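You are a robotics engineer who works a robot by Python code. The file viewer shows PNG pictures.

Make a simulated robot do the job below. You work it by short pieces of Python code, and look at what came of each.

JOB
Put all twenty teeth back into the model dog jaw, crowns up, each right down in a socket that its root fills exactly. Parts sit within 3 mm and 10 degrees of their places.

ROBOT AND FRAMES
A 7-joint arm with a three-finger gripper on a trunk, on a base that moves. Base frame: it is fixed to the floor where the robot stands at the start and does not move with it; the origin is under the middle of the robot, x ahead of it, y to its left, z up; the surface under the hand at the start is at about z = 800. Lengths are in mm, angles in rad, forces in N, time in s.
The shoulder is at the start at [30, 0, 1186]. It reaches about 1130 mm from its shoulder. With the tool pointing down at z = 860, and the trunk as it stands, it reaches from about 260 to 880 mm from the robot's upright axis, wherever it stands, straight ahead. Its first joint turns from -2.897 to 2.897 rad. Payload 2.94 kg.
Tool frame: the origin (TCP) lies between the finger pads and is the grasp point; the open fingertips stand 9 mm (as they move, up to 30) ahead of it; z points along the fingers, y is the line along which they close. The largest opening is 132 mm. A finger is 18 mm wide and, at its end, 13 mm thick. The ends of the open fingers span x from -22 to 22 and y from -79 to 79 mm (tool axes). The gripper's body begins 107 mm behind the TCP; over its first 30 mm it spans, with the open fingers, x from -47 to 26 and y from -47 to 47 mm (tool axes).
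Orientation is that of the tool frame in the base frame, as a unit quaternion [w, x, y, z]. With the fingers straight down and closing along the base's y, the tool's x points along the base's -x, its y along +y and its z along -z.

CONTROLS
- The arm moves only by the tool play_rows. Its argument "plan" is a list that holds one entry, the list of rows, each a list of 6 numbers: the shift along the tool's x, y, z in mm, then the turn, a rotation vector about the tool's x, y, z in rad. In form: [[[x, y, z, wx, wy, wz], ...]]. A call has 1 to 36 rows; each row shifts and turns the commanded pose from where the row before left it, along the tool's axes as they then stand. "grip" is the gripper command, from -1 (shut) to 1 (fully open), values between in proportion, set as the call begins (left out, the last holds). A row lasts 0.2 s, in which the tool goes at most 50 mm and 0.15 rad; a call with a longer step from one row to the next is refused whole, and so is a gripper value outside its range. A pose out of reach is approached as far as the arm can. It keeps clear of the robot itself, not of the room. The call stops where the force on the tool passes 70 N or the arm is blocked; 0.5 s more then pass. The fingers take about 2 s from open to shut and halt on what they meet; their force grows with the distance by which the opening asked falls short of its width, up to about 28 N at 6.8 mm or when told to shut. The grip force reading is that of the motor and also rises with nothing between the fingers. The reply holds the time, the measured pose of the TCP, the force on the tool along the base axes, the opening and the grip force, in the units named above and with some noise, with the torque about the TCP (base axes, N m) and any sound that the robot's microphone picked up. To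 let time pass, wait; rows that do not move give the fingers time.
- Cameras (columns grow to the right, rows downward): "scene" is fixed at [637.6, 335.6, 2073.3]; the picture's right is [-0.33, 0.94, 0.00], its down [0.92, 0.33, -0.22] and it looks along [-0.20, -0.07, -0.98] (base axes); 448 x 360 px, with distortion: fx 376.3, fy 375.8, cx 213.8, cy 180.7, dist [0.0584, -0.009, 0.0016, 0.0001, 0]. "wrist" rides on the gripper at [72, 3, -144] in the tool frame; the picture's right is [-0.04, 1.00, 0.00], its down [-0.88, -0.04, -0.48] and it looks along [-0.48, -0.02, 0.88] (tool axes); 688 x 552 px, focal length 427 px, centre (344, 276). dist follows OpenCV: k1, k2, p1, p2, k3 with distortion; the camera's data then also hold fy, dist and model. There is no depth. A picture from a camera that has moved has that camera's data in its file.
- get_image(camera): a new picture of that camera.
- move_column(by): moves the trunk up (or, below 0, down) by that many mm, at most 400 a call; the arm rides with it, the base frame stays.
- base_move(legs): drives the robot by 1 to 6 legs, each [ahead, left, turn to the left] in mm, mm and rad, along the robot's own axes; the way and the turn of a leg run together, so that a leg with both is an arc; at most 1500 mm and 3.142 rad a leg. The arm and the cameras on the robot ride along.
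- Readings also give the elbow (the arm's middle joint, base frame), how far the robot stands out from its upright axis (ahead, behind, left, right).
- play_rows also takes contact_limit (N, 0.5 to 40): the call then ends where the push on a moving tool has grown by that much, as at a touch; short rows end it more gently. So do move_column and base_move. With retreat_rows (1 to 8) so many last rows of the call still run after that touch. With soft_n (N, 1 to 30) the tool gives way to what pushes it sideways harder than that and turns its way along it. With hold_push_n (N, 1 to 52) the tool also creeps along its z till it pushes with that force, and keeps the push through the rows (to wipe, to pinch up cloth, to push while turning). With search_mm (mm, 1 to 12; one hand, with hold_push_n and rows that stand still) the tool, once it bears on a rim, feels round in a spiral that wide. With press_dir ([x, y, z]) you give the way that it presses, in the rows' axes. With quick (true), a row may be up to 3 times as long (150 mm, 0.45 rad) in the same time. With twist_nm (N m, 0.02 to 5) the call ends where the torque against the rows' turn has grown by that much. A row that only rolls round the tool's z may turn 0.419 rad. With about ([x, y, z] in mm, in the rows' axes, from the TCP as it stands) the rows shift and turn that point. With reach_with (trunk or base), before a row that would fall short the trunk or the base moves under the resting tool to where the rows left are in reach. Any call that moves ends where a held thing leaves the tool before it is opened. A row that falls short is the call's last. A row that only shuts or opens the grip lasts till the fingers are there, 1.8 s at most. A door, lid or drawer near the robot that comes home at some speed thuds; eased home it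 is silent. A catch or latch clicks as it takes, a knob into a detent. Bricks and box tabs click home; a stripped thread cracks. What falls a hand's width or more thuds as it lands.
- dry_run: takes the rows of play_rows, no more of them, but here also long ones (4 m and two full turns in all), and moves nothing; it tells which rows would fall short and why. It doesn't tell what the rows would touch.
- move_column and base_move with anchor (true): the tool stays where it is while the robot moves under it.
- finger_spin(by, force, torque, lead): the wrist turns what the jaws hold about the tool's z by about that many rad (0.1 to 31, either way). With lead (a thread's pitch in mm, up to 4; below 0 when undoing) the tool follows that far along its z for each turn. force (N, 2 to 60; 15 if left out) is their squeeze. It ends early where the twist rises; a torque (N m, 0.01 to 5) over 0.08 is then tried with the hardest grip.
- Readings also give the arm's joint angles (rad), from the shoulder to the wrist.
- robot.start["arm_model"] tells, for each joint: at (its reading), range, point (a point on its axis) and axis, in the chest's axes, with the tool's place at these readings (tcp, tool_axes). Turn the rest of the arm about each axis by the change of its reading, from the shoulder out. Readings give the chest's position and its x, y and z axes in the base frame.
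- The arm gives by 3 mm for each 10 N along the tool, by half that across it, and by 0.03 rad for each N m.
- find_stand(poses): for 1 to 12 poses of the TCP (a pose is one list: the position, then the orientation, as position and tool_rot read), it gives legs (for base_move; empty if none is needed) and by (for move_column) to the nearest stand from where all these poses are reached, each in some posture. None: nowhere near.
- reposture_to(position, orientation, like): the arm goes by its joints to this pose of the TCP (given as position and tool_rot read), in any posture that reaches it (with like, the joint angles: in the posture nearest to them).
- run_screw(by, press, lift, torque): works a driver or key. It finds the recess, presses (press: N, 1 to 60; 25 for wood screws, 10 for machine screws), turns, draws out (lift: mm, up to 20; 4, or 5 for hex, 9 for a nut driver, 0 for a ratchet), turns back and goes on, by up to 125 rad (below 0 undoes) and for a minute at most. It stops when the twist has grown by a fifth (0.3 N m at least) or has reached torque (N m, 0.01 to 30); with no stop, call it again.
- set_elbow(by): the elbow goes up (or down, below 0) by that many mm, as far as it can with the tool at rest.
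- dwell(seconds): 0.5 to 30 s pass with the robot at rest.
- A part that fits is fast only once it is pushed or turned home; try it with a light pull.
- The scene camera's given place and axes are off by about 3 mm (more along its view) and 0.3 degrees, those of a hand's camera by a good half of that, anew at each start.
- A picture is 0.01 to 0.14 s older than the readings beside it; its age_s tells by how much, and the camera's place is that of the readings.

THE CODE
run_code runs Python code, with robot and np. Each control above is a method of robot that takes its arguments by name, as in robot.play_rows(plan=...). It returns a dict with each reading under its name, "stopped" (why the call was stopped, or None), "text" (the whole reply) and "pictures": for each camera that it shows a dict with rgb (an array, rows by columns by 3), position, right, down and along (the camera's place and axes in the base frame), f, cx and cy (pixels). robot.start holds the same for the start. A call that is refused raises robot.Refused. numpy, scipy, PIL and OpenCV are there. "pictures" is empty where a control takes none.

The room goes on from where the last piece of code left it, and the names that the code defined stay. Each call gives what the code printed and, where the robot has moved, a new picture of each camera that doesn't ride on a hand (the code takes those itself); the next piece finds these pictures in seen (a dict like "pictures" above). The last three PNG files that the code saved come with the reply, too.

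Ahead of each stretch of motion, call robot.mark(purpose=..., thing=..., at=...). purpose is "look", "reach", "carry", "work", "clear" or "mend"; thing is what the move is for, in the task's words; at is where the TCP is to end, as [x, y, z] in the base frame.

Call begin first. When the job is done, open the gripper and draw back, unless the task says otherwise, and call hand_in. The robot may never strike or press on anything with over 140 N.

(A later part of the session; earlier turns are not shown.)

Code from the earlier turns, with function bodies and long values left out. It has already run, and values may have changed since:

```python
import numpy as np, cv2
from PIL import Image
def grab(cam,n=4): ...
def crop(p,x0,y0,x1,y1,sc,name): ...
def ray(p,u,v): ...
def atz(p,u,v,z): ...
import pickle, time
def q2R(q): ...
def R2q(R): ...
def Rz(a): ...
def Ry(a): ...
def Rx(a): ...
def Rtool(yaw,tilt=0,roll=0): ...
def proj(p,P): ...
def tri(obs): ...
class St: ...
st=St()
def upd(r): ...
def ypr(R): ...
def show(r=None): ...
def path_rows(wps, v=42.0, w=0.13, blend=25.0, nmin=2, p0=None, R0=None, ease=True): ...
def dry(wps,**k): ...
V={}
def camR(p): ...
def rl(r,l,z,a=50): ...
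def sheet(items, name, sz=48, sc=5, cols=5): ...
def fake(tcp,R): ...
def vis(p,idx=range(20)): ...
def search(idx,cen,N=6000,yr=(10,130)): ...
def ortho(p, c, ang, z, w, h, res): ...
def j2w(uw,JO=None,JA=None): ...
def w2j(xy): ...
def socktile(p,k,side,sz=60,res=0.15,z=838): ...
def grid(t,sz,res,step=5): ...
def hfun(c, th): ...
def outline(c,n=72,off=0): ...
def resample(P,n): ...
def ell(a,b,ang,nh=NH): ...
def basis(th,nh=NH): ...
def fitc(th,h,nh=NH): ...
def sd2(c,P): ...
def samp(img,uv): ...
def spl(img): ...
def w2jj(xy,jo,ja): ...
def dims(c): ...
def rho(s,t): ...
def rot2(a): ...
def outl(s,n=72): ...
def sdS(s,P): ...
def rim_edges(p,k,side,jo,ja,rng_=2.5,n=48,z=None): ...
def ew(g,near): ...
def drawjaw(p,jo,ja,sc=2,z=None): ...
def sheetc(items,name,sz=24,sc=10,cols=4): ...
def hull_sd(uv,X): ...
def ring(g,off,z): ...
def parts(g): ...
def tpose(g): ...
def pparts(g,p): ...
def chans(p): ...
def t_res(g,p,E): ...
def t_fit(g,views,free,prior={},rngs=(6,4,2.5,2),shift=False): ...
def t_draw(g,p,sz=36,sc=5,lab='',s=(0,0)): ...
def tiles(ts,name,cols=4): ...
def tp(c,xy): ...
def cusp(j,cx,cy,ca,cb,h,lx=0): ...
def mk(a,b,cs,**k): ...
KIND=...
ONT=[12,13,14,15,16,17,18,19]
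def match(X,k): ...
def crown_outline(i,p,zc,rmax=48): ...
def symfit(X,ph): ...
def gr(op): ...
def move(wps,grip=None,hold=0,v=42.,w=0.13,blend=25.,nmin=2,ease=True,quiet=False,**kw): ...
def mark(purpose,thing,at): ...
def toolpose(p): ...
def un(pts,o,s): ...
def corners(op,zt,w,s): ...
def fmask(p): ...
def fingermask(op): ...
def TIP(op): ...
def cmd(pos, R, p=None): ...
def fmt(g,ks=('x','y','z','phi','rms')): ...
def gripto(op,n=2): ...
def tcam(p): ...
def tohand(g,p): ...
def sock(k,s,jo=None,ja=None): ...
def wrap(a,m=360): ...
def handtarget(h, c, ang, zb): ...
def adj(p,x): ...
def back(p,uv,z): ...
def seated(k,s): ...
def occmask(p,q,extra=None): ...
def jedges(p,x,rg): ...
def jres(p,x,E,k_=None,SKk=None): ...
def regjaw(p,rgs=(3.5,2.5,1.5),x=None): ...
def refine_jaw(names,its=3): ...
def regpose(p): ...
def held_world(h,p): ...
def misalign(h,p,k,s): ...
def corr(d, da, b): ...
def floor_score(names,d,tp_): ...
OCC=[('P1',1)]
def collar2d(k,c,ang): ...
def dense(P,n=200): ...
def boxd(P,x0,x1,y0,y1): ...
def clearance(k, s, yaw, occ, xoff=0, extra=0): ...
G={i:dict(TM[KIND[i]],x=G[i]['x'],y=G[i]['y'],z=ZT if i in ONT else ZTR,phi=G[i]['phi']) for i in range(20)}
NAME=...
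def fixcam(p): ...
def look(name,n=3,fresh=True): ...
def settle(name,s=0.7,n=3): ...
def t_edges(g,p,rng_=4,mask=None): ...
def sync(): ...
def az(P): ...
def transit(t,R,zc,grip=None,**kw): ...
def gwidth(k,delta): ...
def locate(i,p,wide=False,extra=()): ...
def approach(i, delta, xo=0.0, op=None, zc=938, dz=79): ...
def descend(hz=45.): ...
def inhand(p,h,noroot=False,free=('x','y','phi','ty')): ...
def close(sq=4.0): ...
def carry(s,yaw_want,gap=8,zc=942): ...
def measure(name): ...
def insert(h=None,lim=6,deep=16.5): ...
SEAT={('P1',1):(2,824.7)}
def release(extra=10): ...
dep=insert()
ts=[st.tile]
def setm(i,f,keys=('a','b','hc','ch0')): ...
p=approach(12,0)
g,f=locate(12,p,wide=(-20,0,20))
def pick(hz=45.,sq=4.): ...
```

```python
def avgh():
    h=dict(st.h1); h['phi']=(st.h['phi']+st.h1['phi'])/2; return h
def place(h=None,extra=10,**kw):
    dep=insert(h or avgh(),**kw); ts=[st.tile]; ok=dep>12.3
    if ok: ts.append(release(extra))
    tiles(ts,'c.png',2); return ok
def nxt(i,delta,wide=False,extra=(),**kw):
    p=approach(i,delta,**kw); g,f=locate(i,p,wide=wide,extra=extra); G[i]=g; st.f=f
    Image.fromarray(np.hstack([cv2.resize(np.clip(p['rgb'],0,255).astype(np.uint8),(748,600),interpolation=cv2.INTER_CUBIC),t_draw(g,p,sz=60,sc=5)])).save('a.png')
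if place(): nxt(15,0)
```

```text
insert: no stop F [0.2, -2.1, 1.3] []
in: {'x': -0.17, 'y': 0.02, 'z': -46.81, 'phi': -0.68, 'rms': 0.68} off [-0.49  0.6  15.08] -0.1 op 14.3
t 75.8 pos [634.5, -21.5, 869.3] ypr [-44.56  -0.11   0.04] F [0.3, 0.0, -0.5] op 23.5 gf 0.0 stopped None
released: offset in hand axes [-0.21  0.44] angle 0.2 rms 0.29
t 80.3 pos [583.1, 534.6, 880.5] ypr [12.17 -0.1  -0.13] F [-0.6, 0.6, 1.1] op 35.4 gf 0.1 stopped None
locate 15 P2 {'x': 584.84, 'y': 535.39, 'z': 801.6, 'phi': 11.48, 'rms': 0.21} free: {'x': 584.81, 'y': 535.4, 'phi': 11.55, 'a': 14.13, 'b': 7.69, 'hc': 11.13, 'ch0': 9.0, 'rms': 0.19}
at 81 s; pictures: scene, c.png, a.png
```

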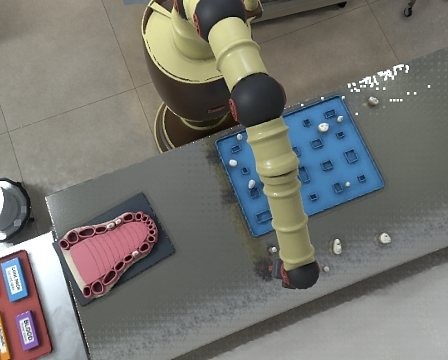

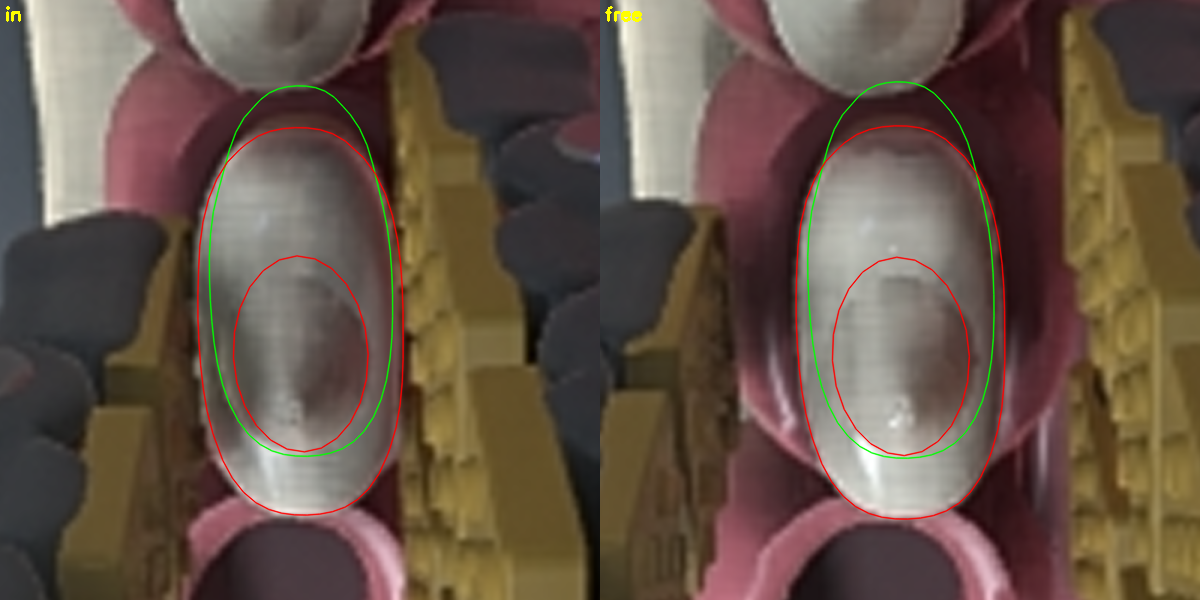

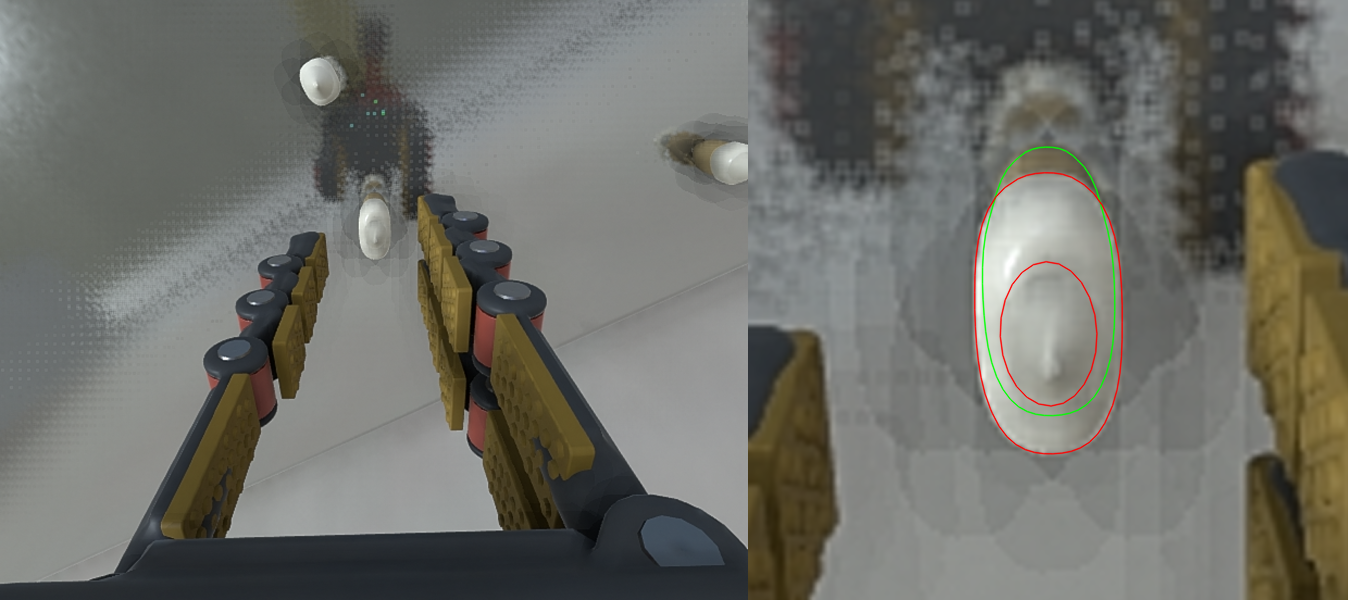

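```python
def descend(hz=45.):
    i=st.i; g=G[i]; p=st.v; c=np.array([g['x'],g['y']])+rot2(g['phi'])@[st.xo,0]
    t=st.p+np.r_[c,g['z']+hz]-p['tp']; R=Rz(wrap(g['phi']+st.delta-ypr(p['tR'])[0]))@st.R
    move([(t+[0,0,16],R),(t,R)],v=18,blend=6,quiet=True); p=settle(f'g{i}',.6)
    h=tohand(g,p); h['z']=(h['z']-hz)/2; h=t_fit(h,[tcam(p)],['x','y','phi'],rngs=(6,3,2)); st.h=h
    e=np.array([h['x'],h['y']])+rot2(h['phi'])@[st.xo,0]
    print('at grasp: tcp',st.mp,'tooth in hand',fmt(h),'offset',e.round(2),'yaw err',round(wrap(h['phi']+st.delta),1)); return e
if pick(): carry(1,145)
```

```text
at grasp: tcp [584.9 534.3 845.9] tooth in hand {'x': 0.9, 'y': 1.01, 'z': -44.43, 'phi': -1.12, 'rms': 0.26} offset [0.9  1.01] yaw err -1.1
t 84.1 pos [584.6, 534.6, 846.0] ypr [11.48  0.03 -0.34] F [0.1, 0.3, -0.4] op 14.4 gf 13.5 stopped None
held {'x': 0.87, 'y': -0.16, 'z': -44.43, 'phi': -1.29, 'ty': 0.0, 'rms': 0.45}
t 89.7 pos [707.6, 68.7, 890.5] ypr [145.56  -0.14  -0.08] F [-0.6, 0.6, -0.5] op 14.4 gf 13.5 stopped None
jaw reg [-0.2  -1.54 -0.44  0.05  0.03 -0.08] 0.16 233 op 14.4
pick {'x': 0.87, 'y': -0.16, 'phi': -1.29, 'ty': 0.0, 'rms': 0.45} need [ 2.76  0.98 -7.63] 0.4
now {'x': 0.82, 'y': -0.09, 'phi': -0.81, 'ty': 0.0, 'rms': 0.58} need [ 2.76  1.07 -7.63] -0.1
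now+tilt {'x': 0.41, 'y': -0.1, 'phi': -0.62, 'ty': 1.55, 'rms': 0.55} need [ 2.52  1.21 -7.63] -0.3
at 90 s; pictures: scene, a.png, b.png
```

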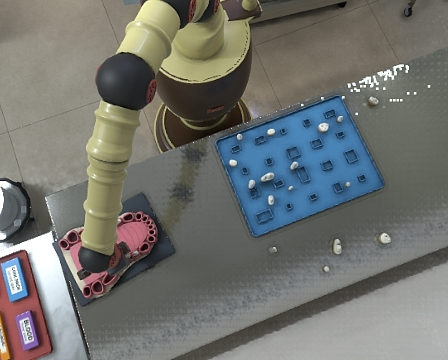

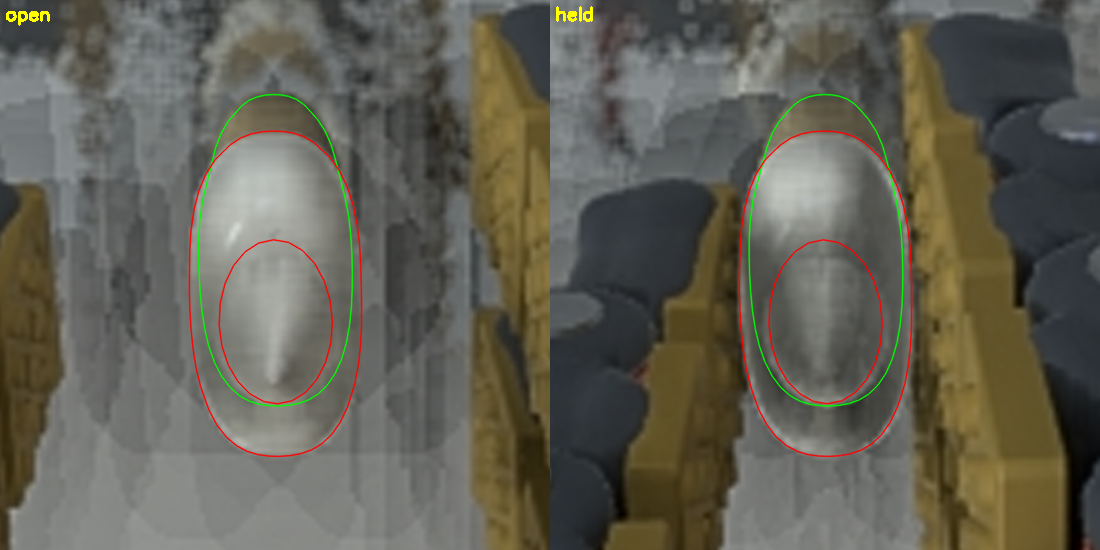

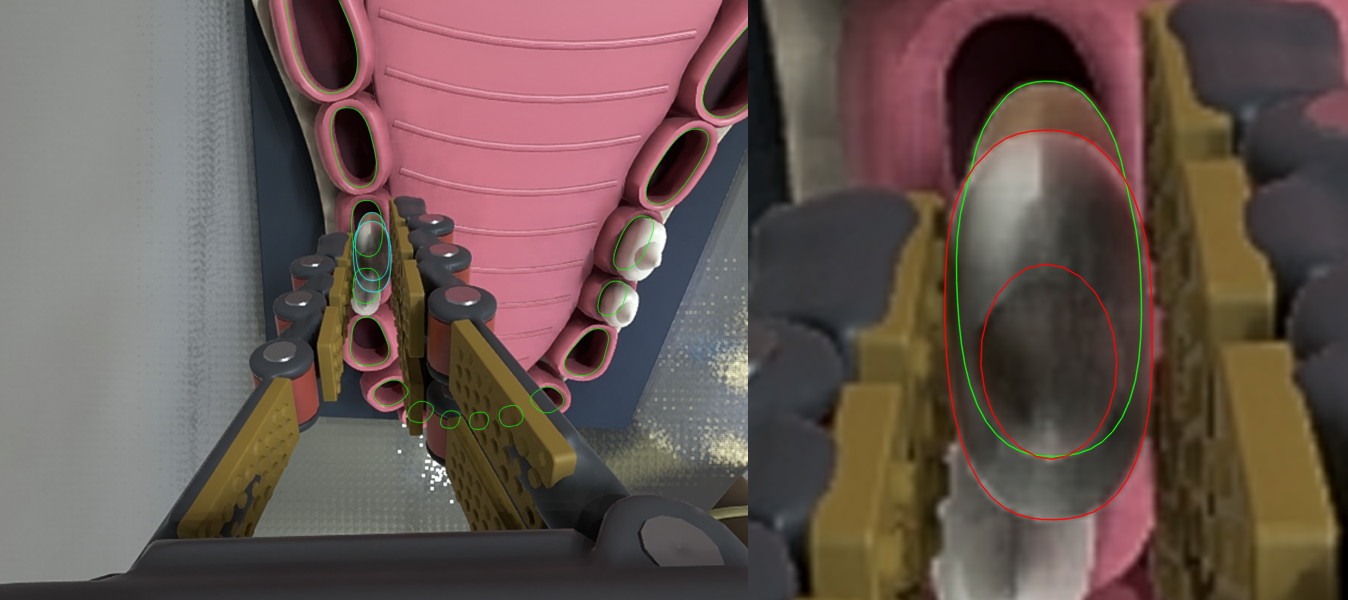

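```python
if place(deep=17.5): nxt(7,180)
```

```text
insert: no stop F [-2.5, 1.3, 5.1] []
in: {'x': 1.05, 'y': -0.09, 'z': -44.43, 'phi': -0.44, 'rms': 0.4} off [ 0.44  0.1  14.58] -1.0 op 14.4
t 94.2 pos [710.2, 70.9, 867.2] ypr [145.92  -0.33   0.1 ] F [-0.4, 0.4, 0.4] op 24.7 gf 0.0 stopped None
released: offset in hand axes [0.32 0.25] angle 0.8 rms 0.24
t 97.9 pos [377.2, 441.4, 885.0] ypr [-157.74    0.      0.  ] F [0.9, 0.1, -0.2] op 37.5 gf 0.2 stopped None
locate 7 P3 {'x': 375.71, 'y': 445.87, 'z': 807.0, 'phi': 21.98, 'rms': 0.27} free: {'x': 375.77, 'y': 445.88, 'phi': 22.02, 'a': 17.21, 'b': 8.89, 'hc': 11.19, 'ch0': 11.0, 'rms': 0.25}
at 99 s; pictures: scene, c.png, a.png
```

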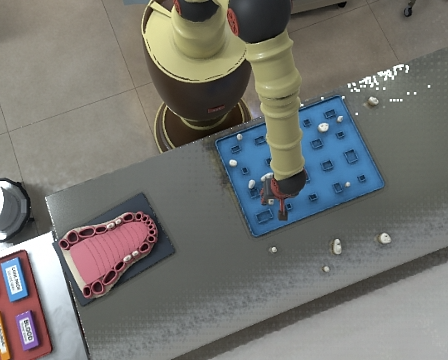

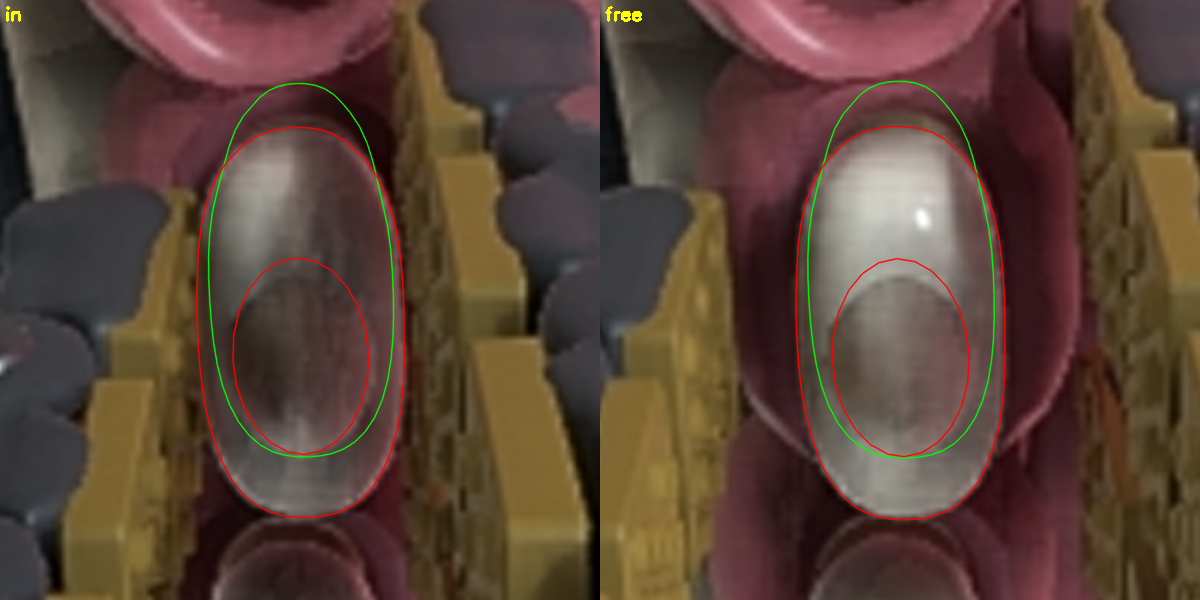

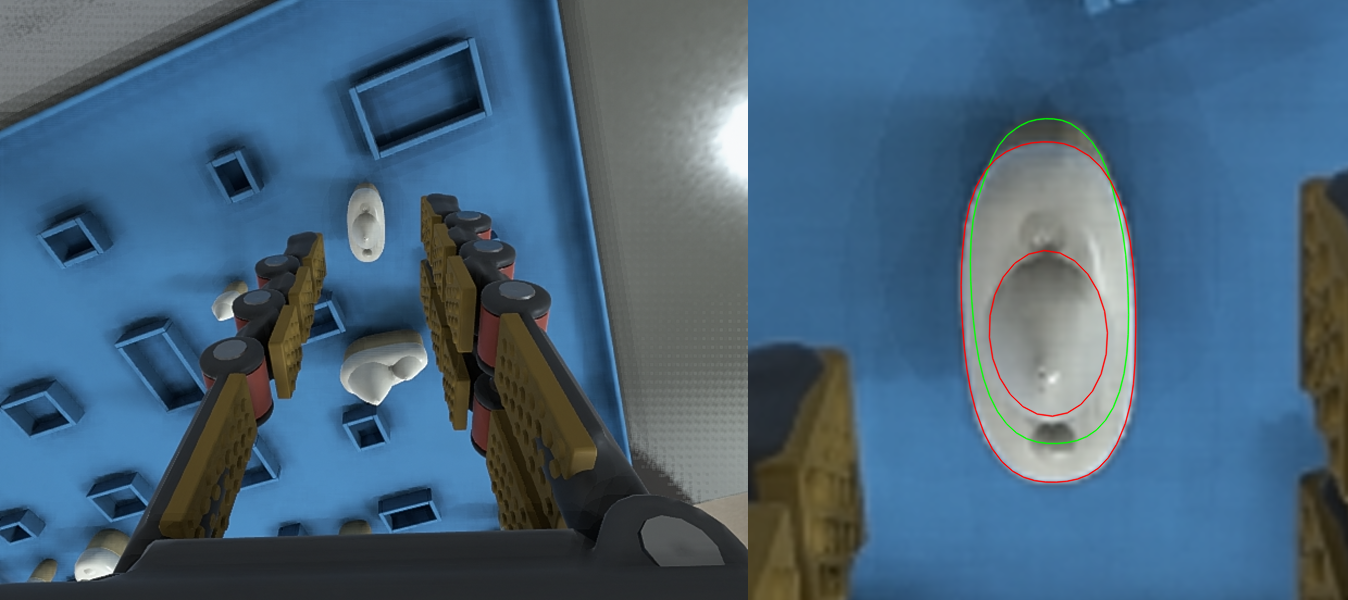

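```python
if pick(): carry(1,157)
```

```text
at grasp: tcp [377.2 443.1 851.1] tooth in hand {'x': 0.63, 'y': -1.56, 'z': -44.67, 'phi': 179.72, 'rms': 0.21} offset [ 0.63 -1.56] yaw err -0.3
at 101 s; pictures: scene, a.png
```

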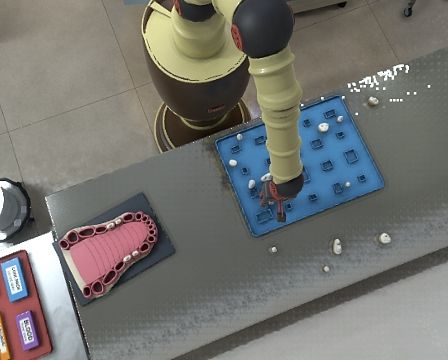

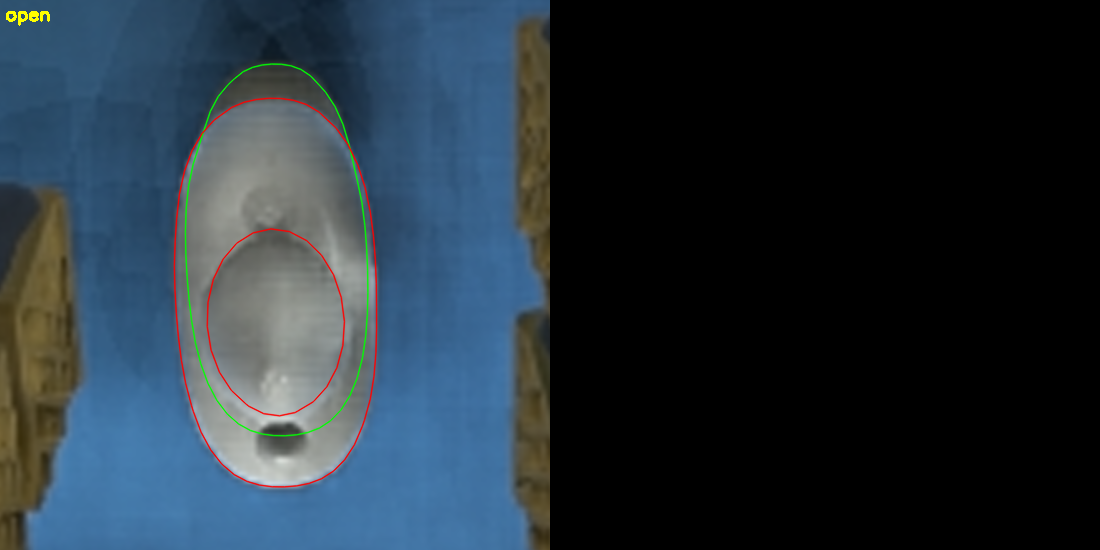

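```python
for n in('h7','g7','h15','g15','h12','g12'): print(n,V[n]['tp'].round(1),V[n]['tcp'],V[n]['cp'].round(1),ypr(V[n]['tR']))
def close(sq=4.0,e=None):
    i=st.i; w=gwidth(KIND[i],st.delta); h=dict(st.h,ty=0.)
    if e is not None and np.abs(e).max()>.9:
        r=robot.play_rows(plan=[[[-float(e[0]),float(e[1]),0,0,0,0]]+[[0.]*6]*4],grip=gr(w-sq)); upd(r); st.p=st.p+st.R@np.array([-e[0],e[1],0]); show(); h['x']-=e[0]*.7
    else: gripto(w-sq)
    h['y']=0.
    time.sleep(.4); p=look(f'c{i}'); q=tcam(p); q['col']=True; q['noroot']=i in ONT
    h=t_fit(h,[q],['x','y','phi'],rngs=(5,4,3,2)); print('held',fmt(h,('x','y','z','phi','ty','rms'))); st.h=h; return t_draw(h,q,sz=55,sc=5,lab='held')
def pick(hz=45.,sq=4.):
    e=descend(hz); ts=[t_draw(st.h,tcam(st.v),sz=55,sc=5,lab='open')]; ok=np.abs(e).max()<3 and st.h['rms']<.6
    if ok:
        ts.append(close(sq,e)); w=gwidth(KIND[st.i],st.delta); ok=abs(st.r['opening']-w)<2 and st.r['grasp_force']>5
    tiles(ts,'a.png',2); return ok
tiles([close(4,np.array([.63,-1.56]))],'a.png',1)
if abs(st.r['opening']-17)<2 and st.r['grasp_force']>5: carry(1,157)
```

```text
h7 [376.4 443.1 885. ] [376.8 443.4 885.2] [376.8 442.9 886. ] [-157.68   -0.11    0.11]
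g7 [377.5 443.6 851.3] [377.2 443.1 851.1] [376.1 445.7 853. ] [-157.66   -0.11    0.09]
h15 [583.3 534.3 880.3] [583.1 534.7 880.4] [586.3 534.2 880.6] [12.14 -0.09 -0.13]
g15 [584.6 534.4 845.5] [584.9 534.3 845.9] [587.9 535.3 846.9] [11.52 -0.07 -0.16]
h12 [426.2 303.3 880.2] [426.1 303.2 880.1] [428.5 303.  880.6] [27.81  0.09 -0.18]
g12 [430.3 305.  848.4] [431.  305.  848.7] [430.8 304.1 847. ] [34.21  0.28 -0.2 ]
t 102.2 pos [375.2, 445.7, 852.0] ypr [-157.99   -0.18    0.32] F [-0.1, -1.2, -0.1] op 16.8 gf 13.6 stopped None
held {'x': 0.79, 'y': -0.13, 'z': -44.67, 'phi': 179.42, 'ty': 0.0, 'rms': 0.36}
t 106.8 pos [742.8, 51.9, 889.2] ypr [157.04  -0.07   0.25] F [-0.7, -0.2, -0.3] op 16.8 gf 13.6 stopped None
jaw reg [-0.86 -0.85  0.89  0.08  0.03  0.03] 0.16 375 op 16.8
pick {'x': 0.79, 'y': -0.13, 'phi': 179.42, 'ty': 0.0, 'rms': 0.36} need [-1.27  0.47 -7.41] -0.0
now {'x': 0.66, 'y': -0.16, 'phi': 179.05, 'ty': 0.0, 'rms': 0.45} need [-1.4   0.49 -7.41] 0.3
now+tilt {'x': 0.22, 'y': -0.15, 'phi': 179.02, 'ty': -1.6, 'rms': 0.41} need [-1.67  0.62 -7.41] 0.4
at 107 s; pictures: scene, a.png, b.png
```

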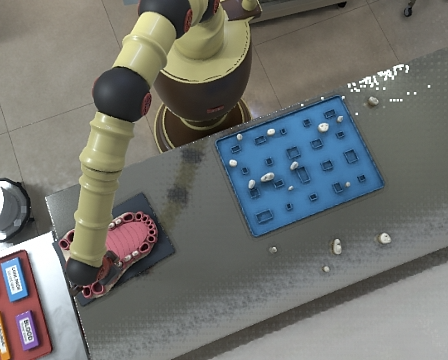

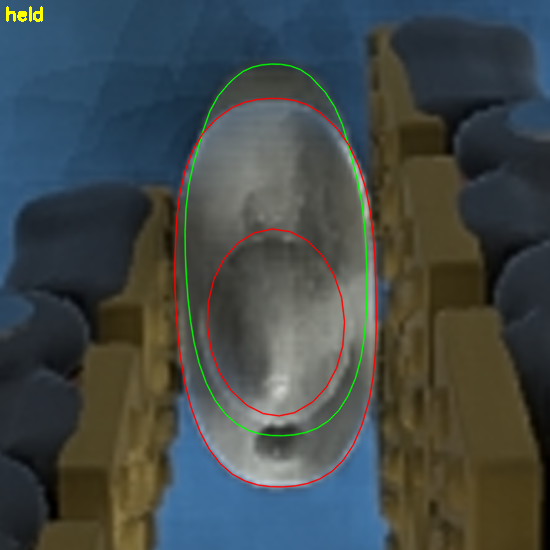

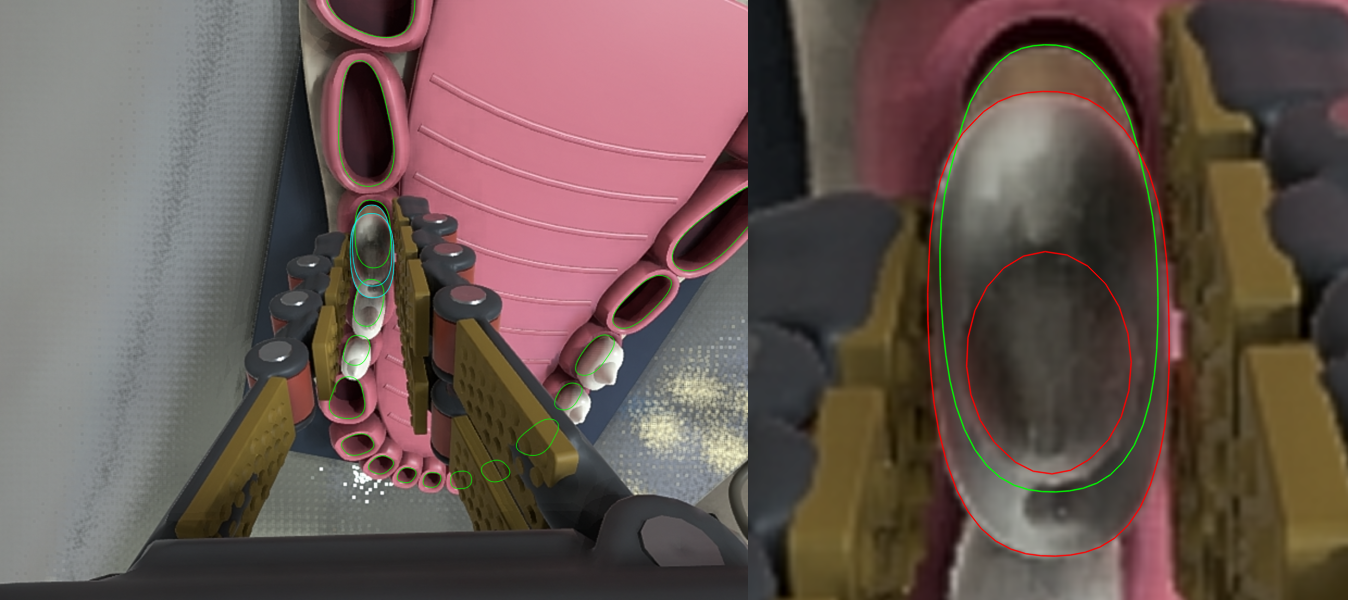

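```python
if place(deep=17.5): nxt(13,0,wide=(-20,0,20))
```

```text
insert: no stop F [-0.7, 0.5, 5.5] []
in: {'x': 0.86, 'y': -0.08, 'z': -44.67, 'phi': 179.78, 'rms': 0.32} off [ 0.45 -0.01 13.46] -0.4 op 16.8
t 110.5 pos [741.6, 52.5, 868.2] ypr [157.04  -0.2    0.16] F [-0.3, -0.1, 0.3] op 27.2 gf 0.0 stopped None
released: offset in hand axes [0.09 0.4 ] angle 0.3 rms 0.28
t 117.3 pos [-81.8, 672.0, 877.4] ypr [66.08  0.29  0.19] F [-0.1, -1.0, -0.6] op 37.8 gf 0.0 stopped None
locate 13 P3 {'x': -80.11, 'y': 675.21, 'z': 801.6, 'phi': 39.72, 'rms': 0.4} free: {'x': -80.3, 'y': 675.07, 'phi': 39.27, 'a': 16.89, 'b': 8.92, 'hc': 10.88, 'ch0': 11.0, 'rms': 0.46}
at 118 s; pictures: scene, c.png, a.png
```

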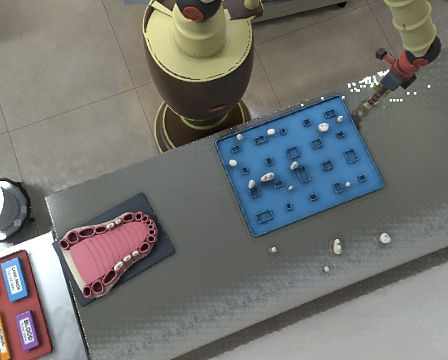

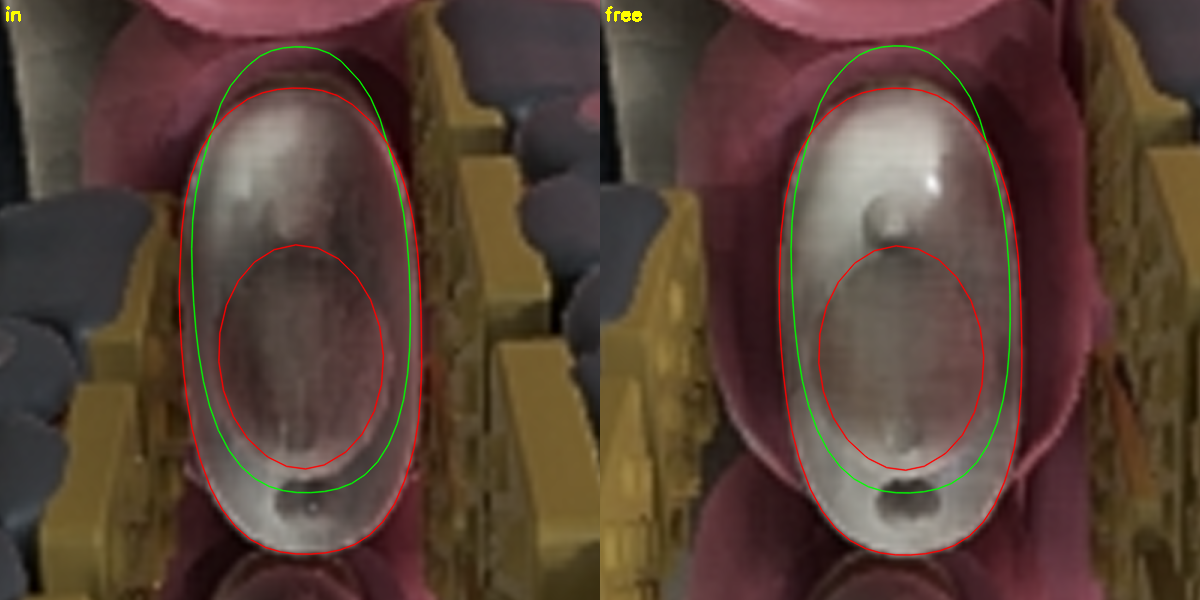

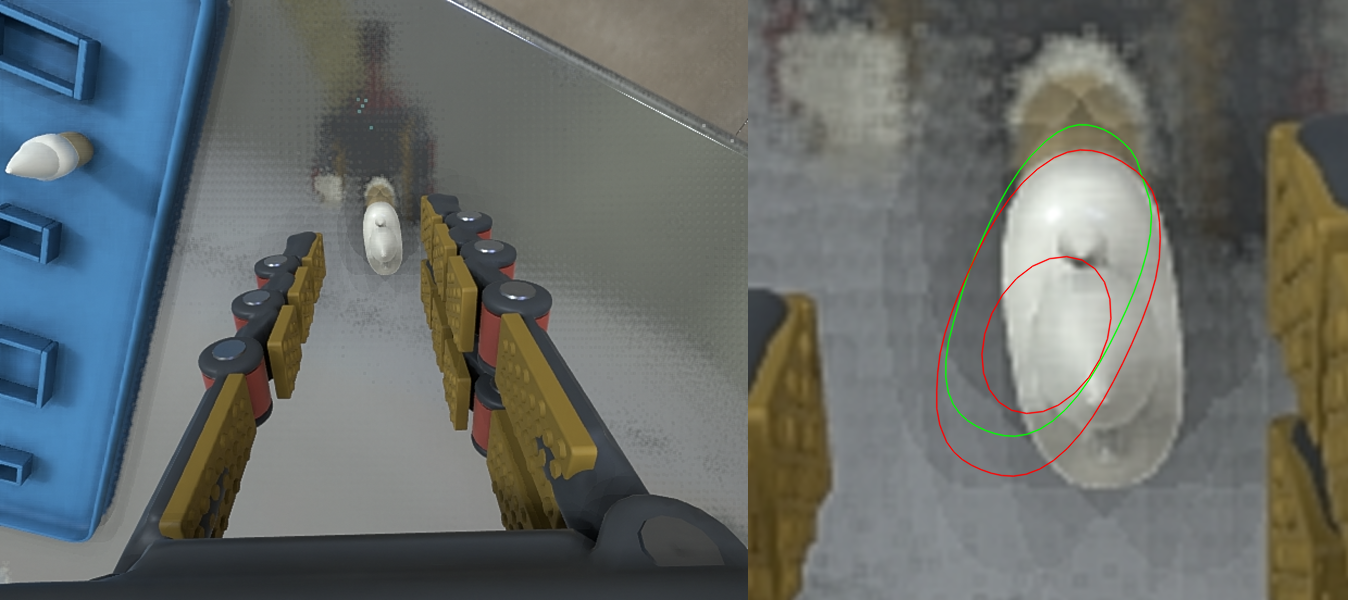

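```python
def support(g,p):
    E=t_edges(g,p,2); X,w=E[0]
    if len(X)==0: return 0
    r=np.min([hull_sd(q,X) for q in pparts(g,p)[1:]],0); return float(np.mean(w*np.exp(-r**2)))
def locate(i,p,wide=False,extra=()):
    g=G[i]; cand=[t_fit(dict(g,phi=g['phi']+d,x=g['x']+dx,y=g['y']+dy),[p],['x','y','phi'],rngs=(9,6,3,2)) for d in (wide or (0,)) for dx,dy in((0,0),(-2.5,2.5),(2.5,-2.5))]
    g=max(cand,key=lambda h:support(h,p))
    f=t_fit(g,[p],['x','y','phi','a','b','hc','ch0']+list(extra),dict(hc=1,ch0=3,**{e:3 for e in extra}),rngs=(3,2))
    print('locate',i,KIND[i],fmt(g),'support',round(support(g,p),2),'free:',fmt(f,('x','y','phi','a','b','hc','ch0','rms')+tuple(extra))); return g,f
G[13]['phi']=70.; p=V['h13']; g,f=locate(13,p); G[13]=g; tiles([t_draw(g,p,sz=60,sc=5)],'a.png',1)
```

```text
locate 13 P3 {'x': -83.93, 'y': 677.99, 'z': 801.6, 'phi': 70.92, 'rms': 0.25} support 0.93 free: {'x': -83.95, 'y': 677.96, 'phi': 70.96, 'a': 17.22, 'b': 8.95, 'hc': 11.17, 'ch0': 11.0, 'rms': 0.19}
at 118 s; pictures: a.png
```

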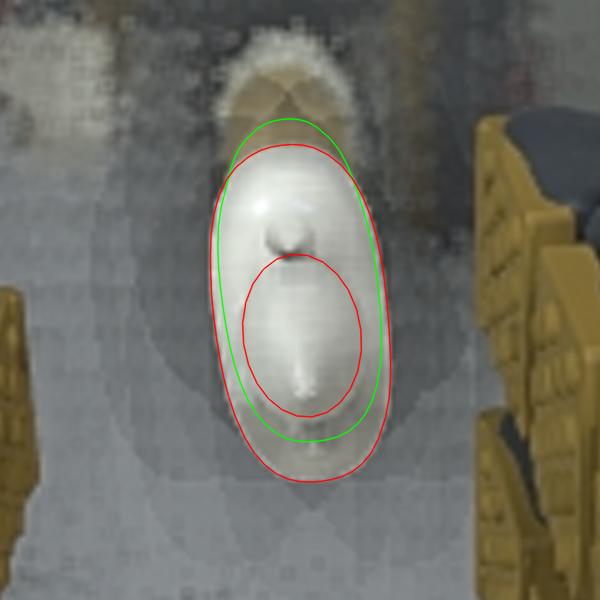

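```python
if pick(): carry(-1,123)
```

```text
at grasp: tcp [-83.8 678.1 846.9] tooth in hand {'x': 0.52, 'y': -0.25, 'z': -45.18, 'phi': 0.17, 'rms': 0.26} offset [ 0.52 -0.25] yaw err 0.2
t 121.1 pos [-83.6, 677.5, 847.0] ypr [70.78  0.07 -0.09] F [0.0, -0.4, 0.4] op 16.8 gf 13.6 stopped None
held {'x': -0.31, 'y': -0.21, 'z': -45.18, 'phi': -1.42, 'ty': 0.0, 'rms': 0.41}
t 127.9 pos [656.2, -49.1, 892.6] ypr [124.46   0.16   0.3 ] F [0.1, 0.2, -0.7] op 16.8 gf 13.2 stopped None
jaw reg [-1.03 -0.52  0.55 -0.11  0.14 -0.01] 0.14 350 op 16.8
pick {'x': -0.31, 'y': -0.21, 'phi': -1.42, 'ty': 0.0, 'rms': 0.41} need [-1.36 -0.38 -9.77] -0.2
now {'x': -0.27, 'y': -0.1, 'phi': -1.08, 'ty': 0.0, 'rms': 0.5} need [-1.25 -0.35 -9.77] -0.5
now+tilt {'x': -0.68, 'y': -0.09, 'phi': -1.09, 'ty': 1.44, 'rms': 0.47} need [-1.4  -0.12 -9.77] -0.5
at 129 s; pictures: scene, a.png, b.png
```

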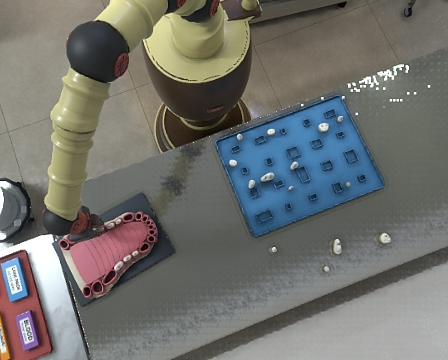

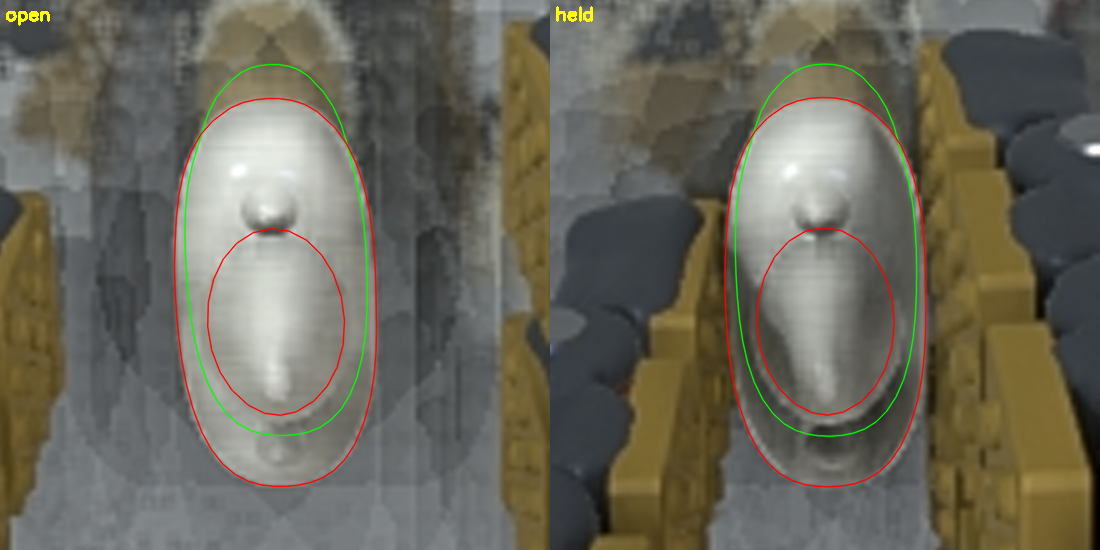

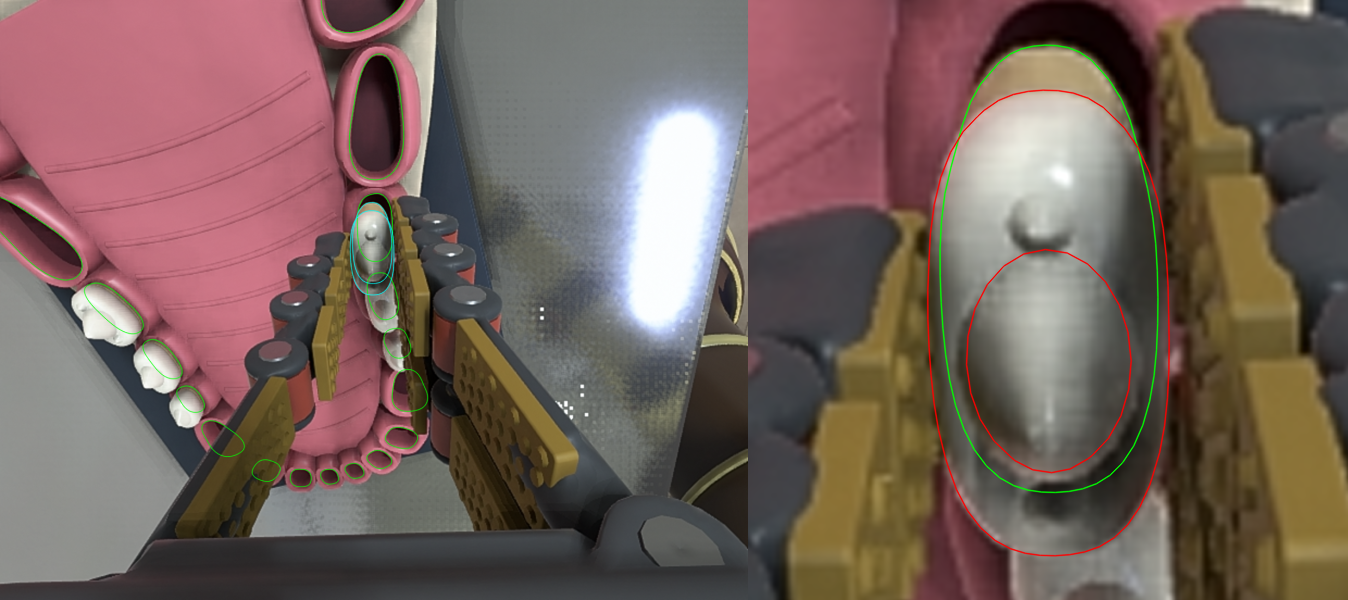

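```python
if place(deep=17.5): nxt(8,-90,wide=(-15,0,15))
```

```text
insert: stopped in row 7: the force on the tool  F [1.9, 2.2, 0.5] []
in: {'x': -0.19, 'y': -0.07, 'z': -45.18, 'phi': -0.61, 'rms': 0.5} off [ 0.15  0.19 13.55] -0.5 op 16.8
t 131.8 pos [653.3, -49.1, 868.1] ypr [123.79  -0.09   0.31] F [0.7, 0.4, -0.4] op 27.1 gf 0.1 stopped None
released: offset in hand axes [0.03 0.2 ] angle 0.4 rms 0.39
t 136.8 pos [312.6, 494.0, 884.8] ypr [48.01  0.2  -0.16] F [-0.2, -0.2, 1.0] op 35.0 gf 0.0 stopped None
locate 8 I1 {'x': 314.1, 'y': 496.38, 'z': 807.0, 'phi': 135.53, 'rms': 0.23} support 0.95 free: {'x': 314.07, 'y': 496.36, 'phi': 135.68, 'a': 7.41, 'b': 5.78, 'hc': 11.07, 'ch0': 8.3, 'rms': 0.21}
at 138 s; pictures: scene, c.png, a.png
```

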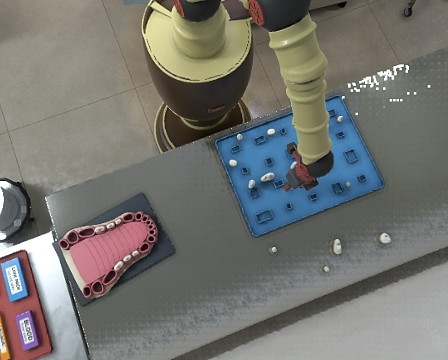

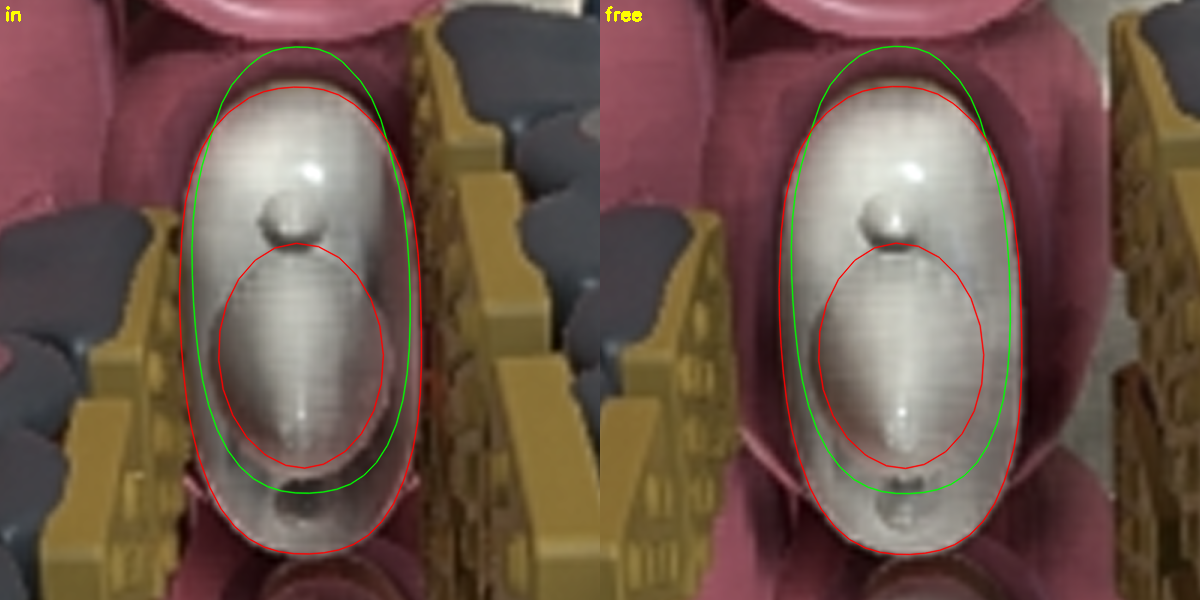

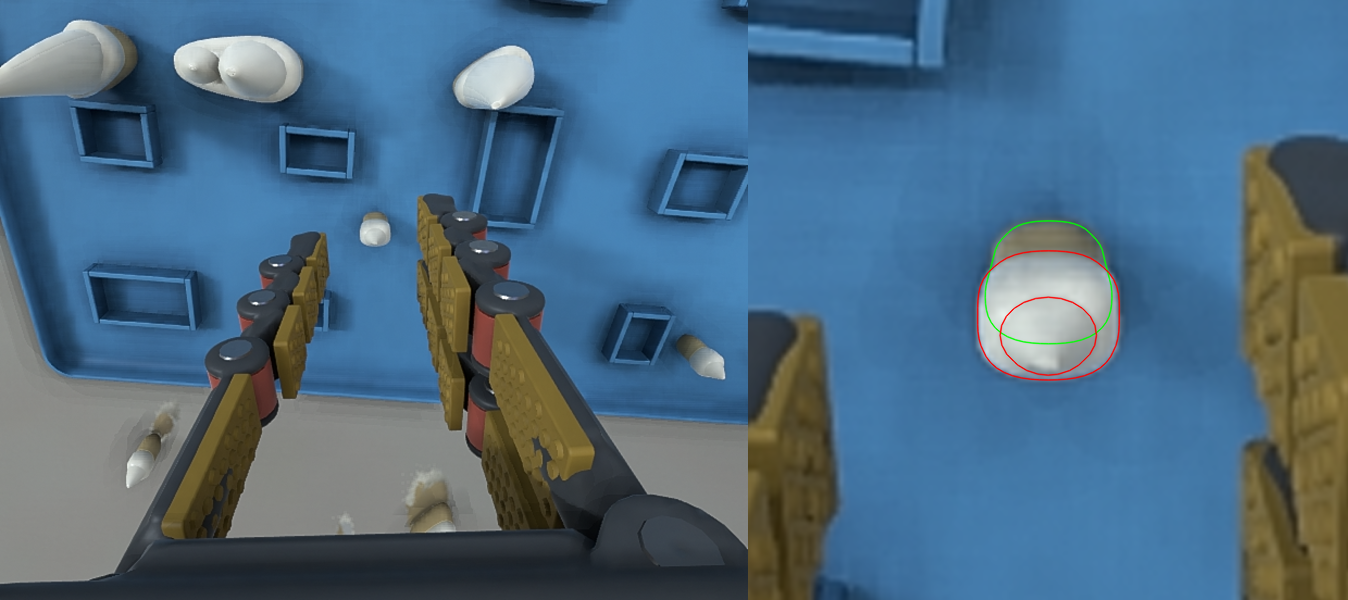

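```python
ok=pick(); print(ok); crop(st.v,290,170,400,280,9,'b.png');
```

```text
at grasp: tcp [315.  496.4 851.8] tooth in hand {'x': 0.4, 'y': 0.35, 'z': -45.04, 'phi': 89.64, 'rms': 0.25} offset [0.4  0.35] yaw err -0.4
t 141.2 pos [314.5, 496.4, 852.2] ypr [45.54  0.15 -0.06] F [0.3, -0.1, -0.3] op 12.5 gf 4.6 stopped None
held {'x': 0.2, 'y': 0.7, 'z': -45.04, 'phi': 89.88, 'ty': 0.0, 'rms': 0.4}
False
at 141 s; pictures: scene, a.png, b.png
```

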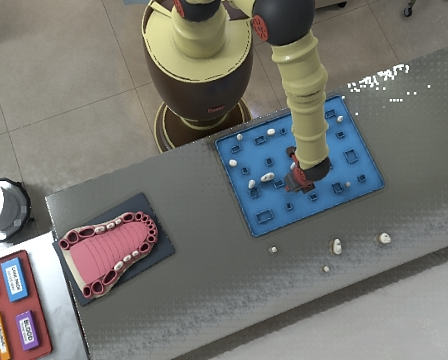

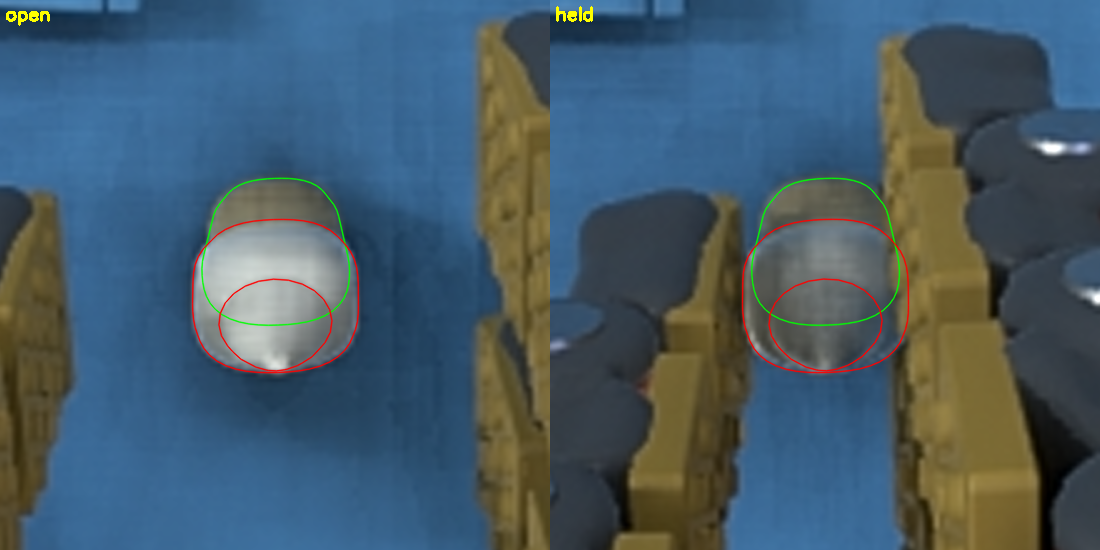

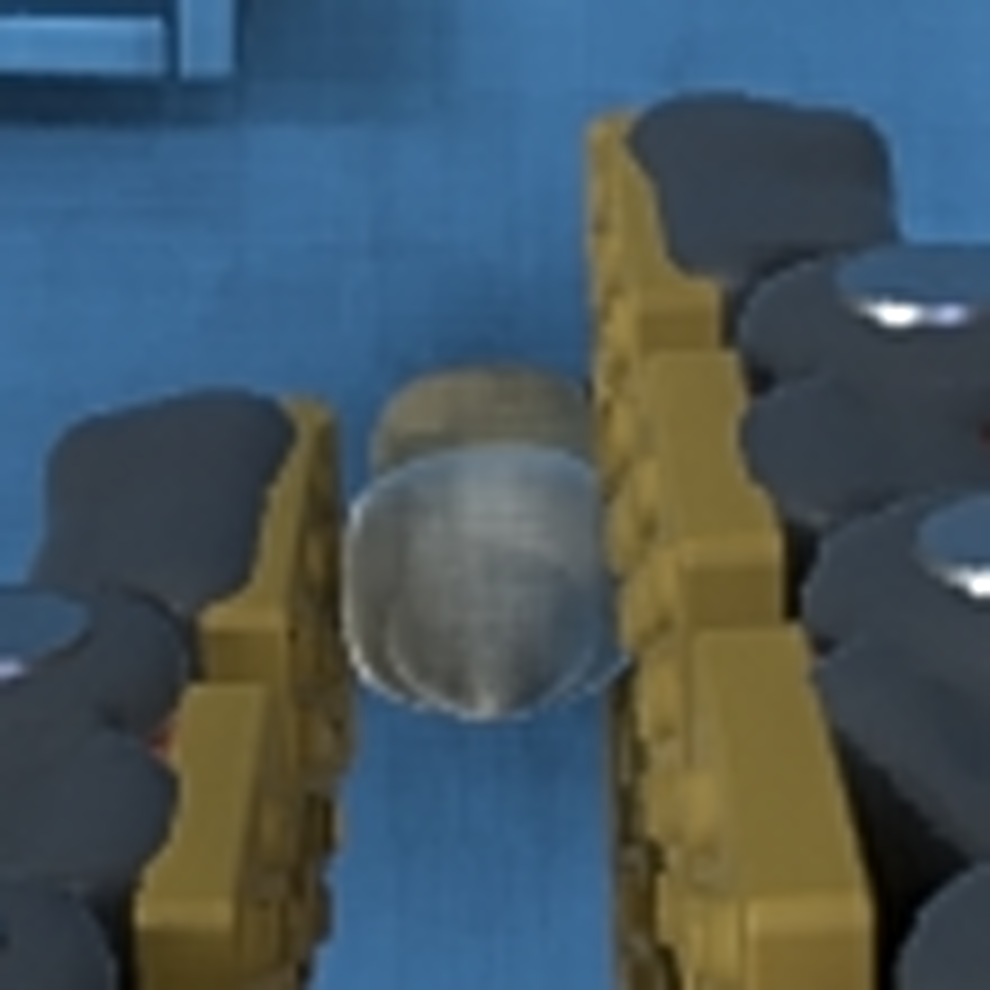

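```python
p=carry(1,43)
```

```text
t 145.6 pos [591.3, 98.3, 892.6] ypr [43.54  0.23 -0.28] F [-0.6, 1.0, 0.9] op 12.5 gf 5.2 stopped None
jaw reg [-0.86 -1.02 -0.11  0.08  0.11  0.01] 0.16 276 op 12.5
pick {'x': 0.2, 'y': 0.7, 'phi': 89.88, 'ty': 0.0, 'rms': 0.4} need [ 2.94  1.87 -9.29] -0.1
now {'x': 0.06, 'y': 0.6, 'phi': 90.47, 'ty': 0.0, 'rms': 0.46} need [ 2.97  2.04 -9.29] -0.7
now+tilt {'x': 0.07, 'y': 0.53, 'phi': 90.18, 'ty': 0.32, 'rms': 0.46} need [ 2.93  2.06 -9.29] -0.4
at 146 s; pictures: scene, b.png
```

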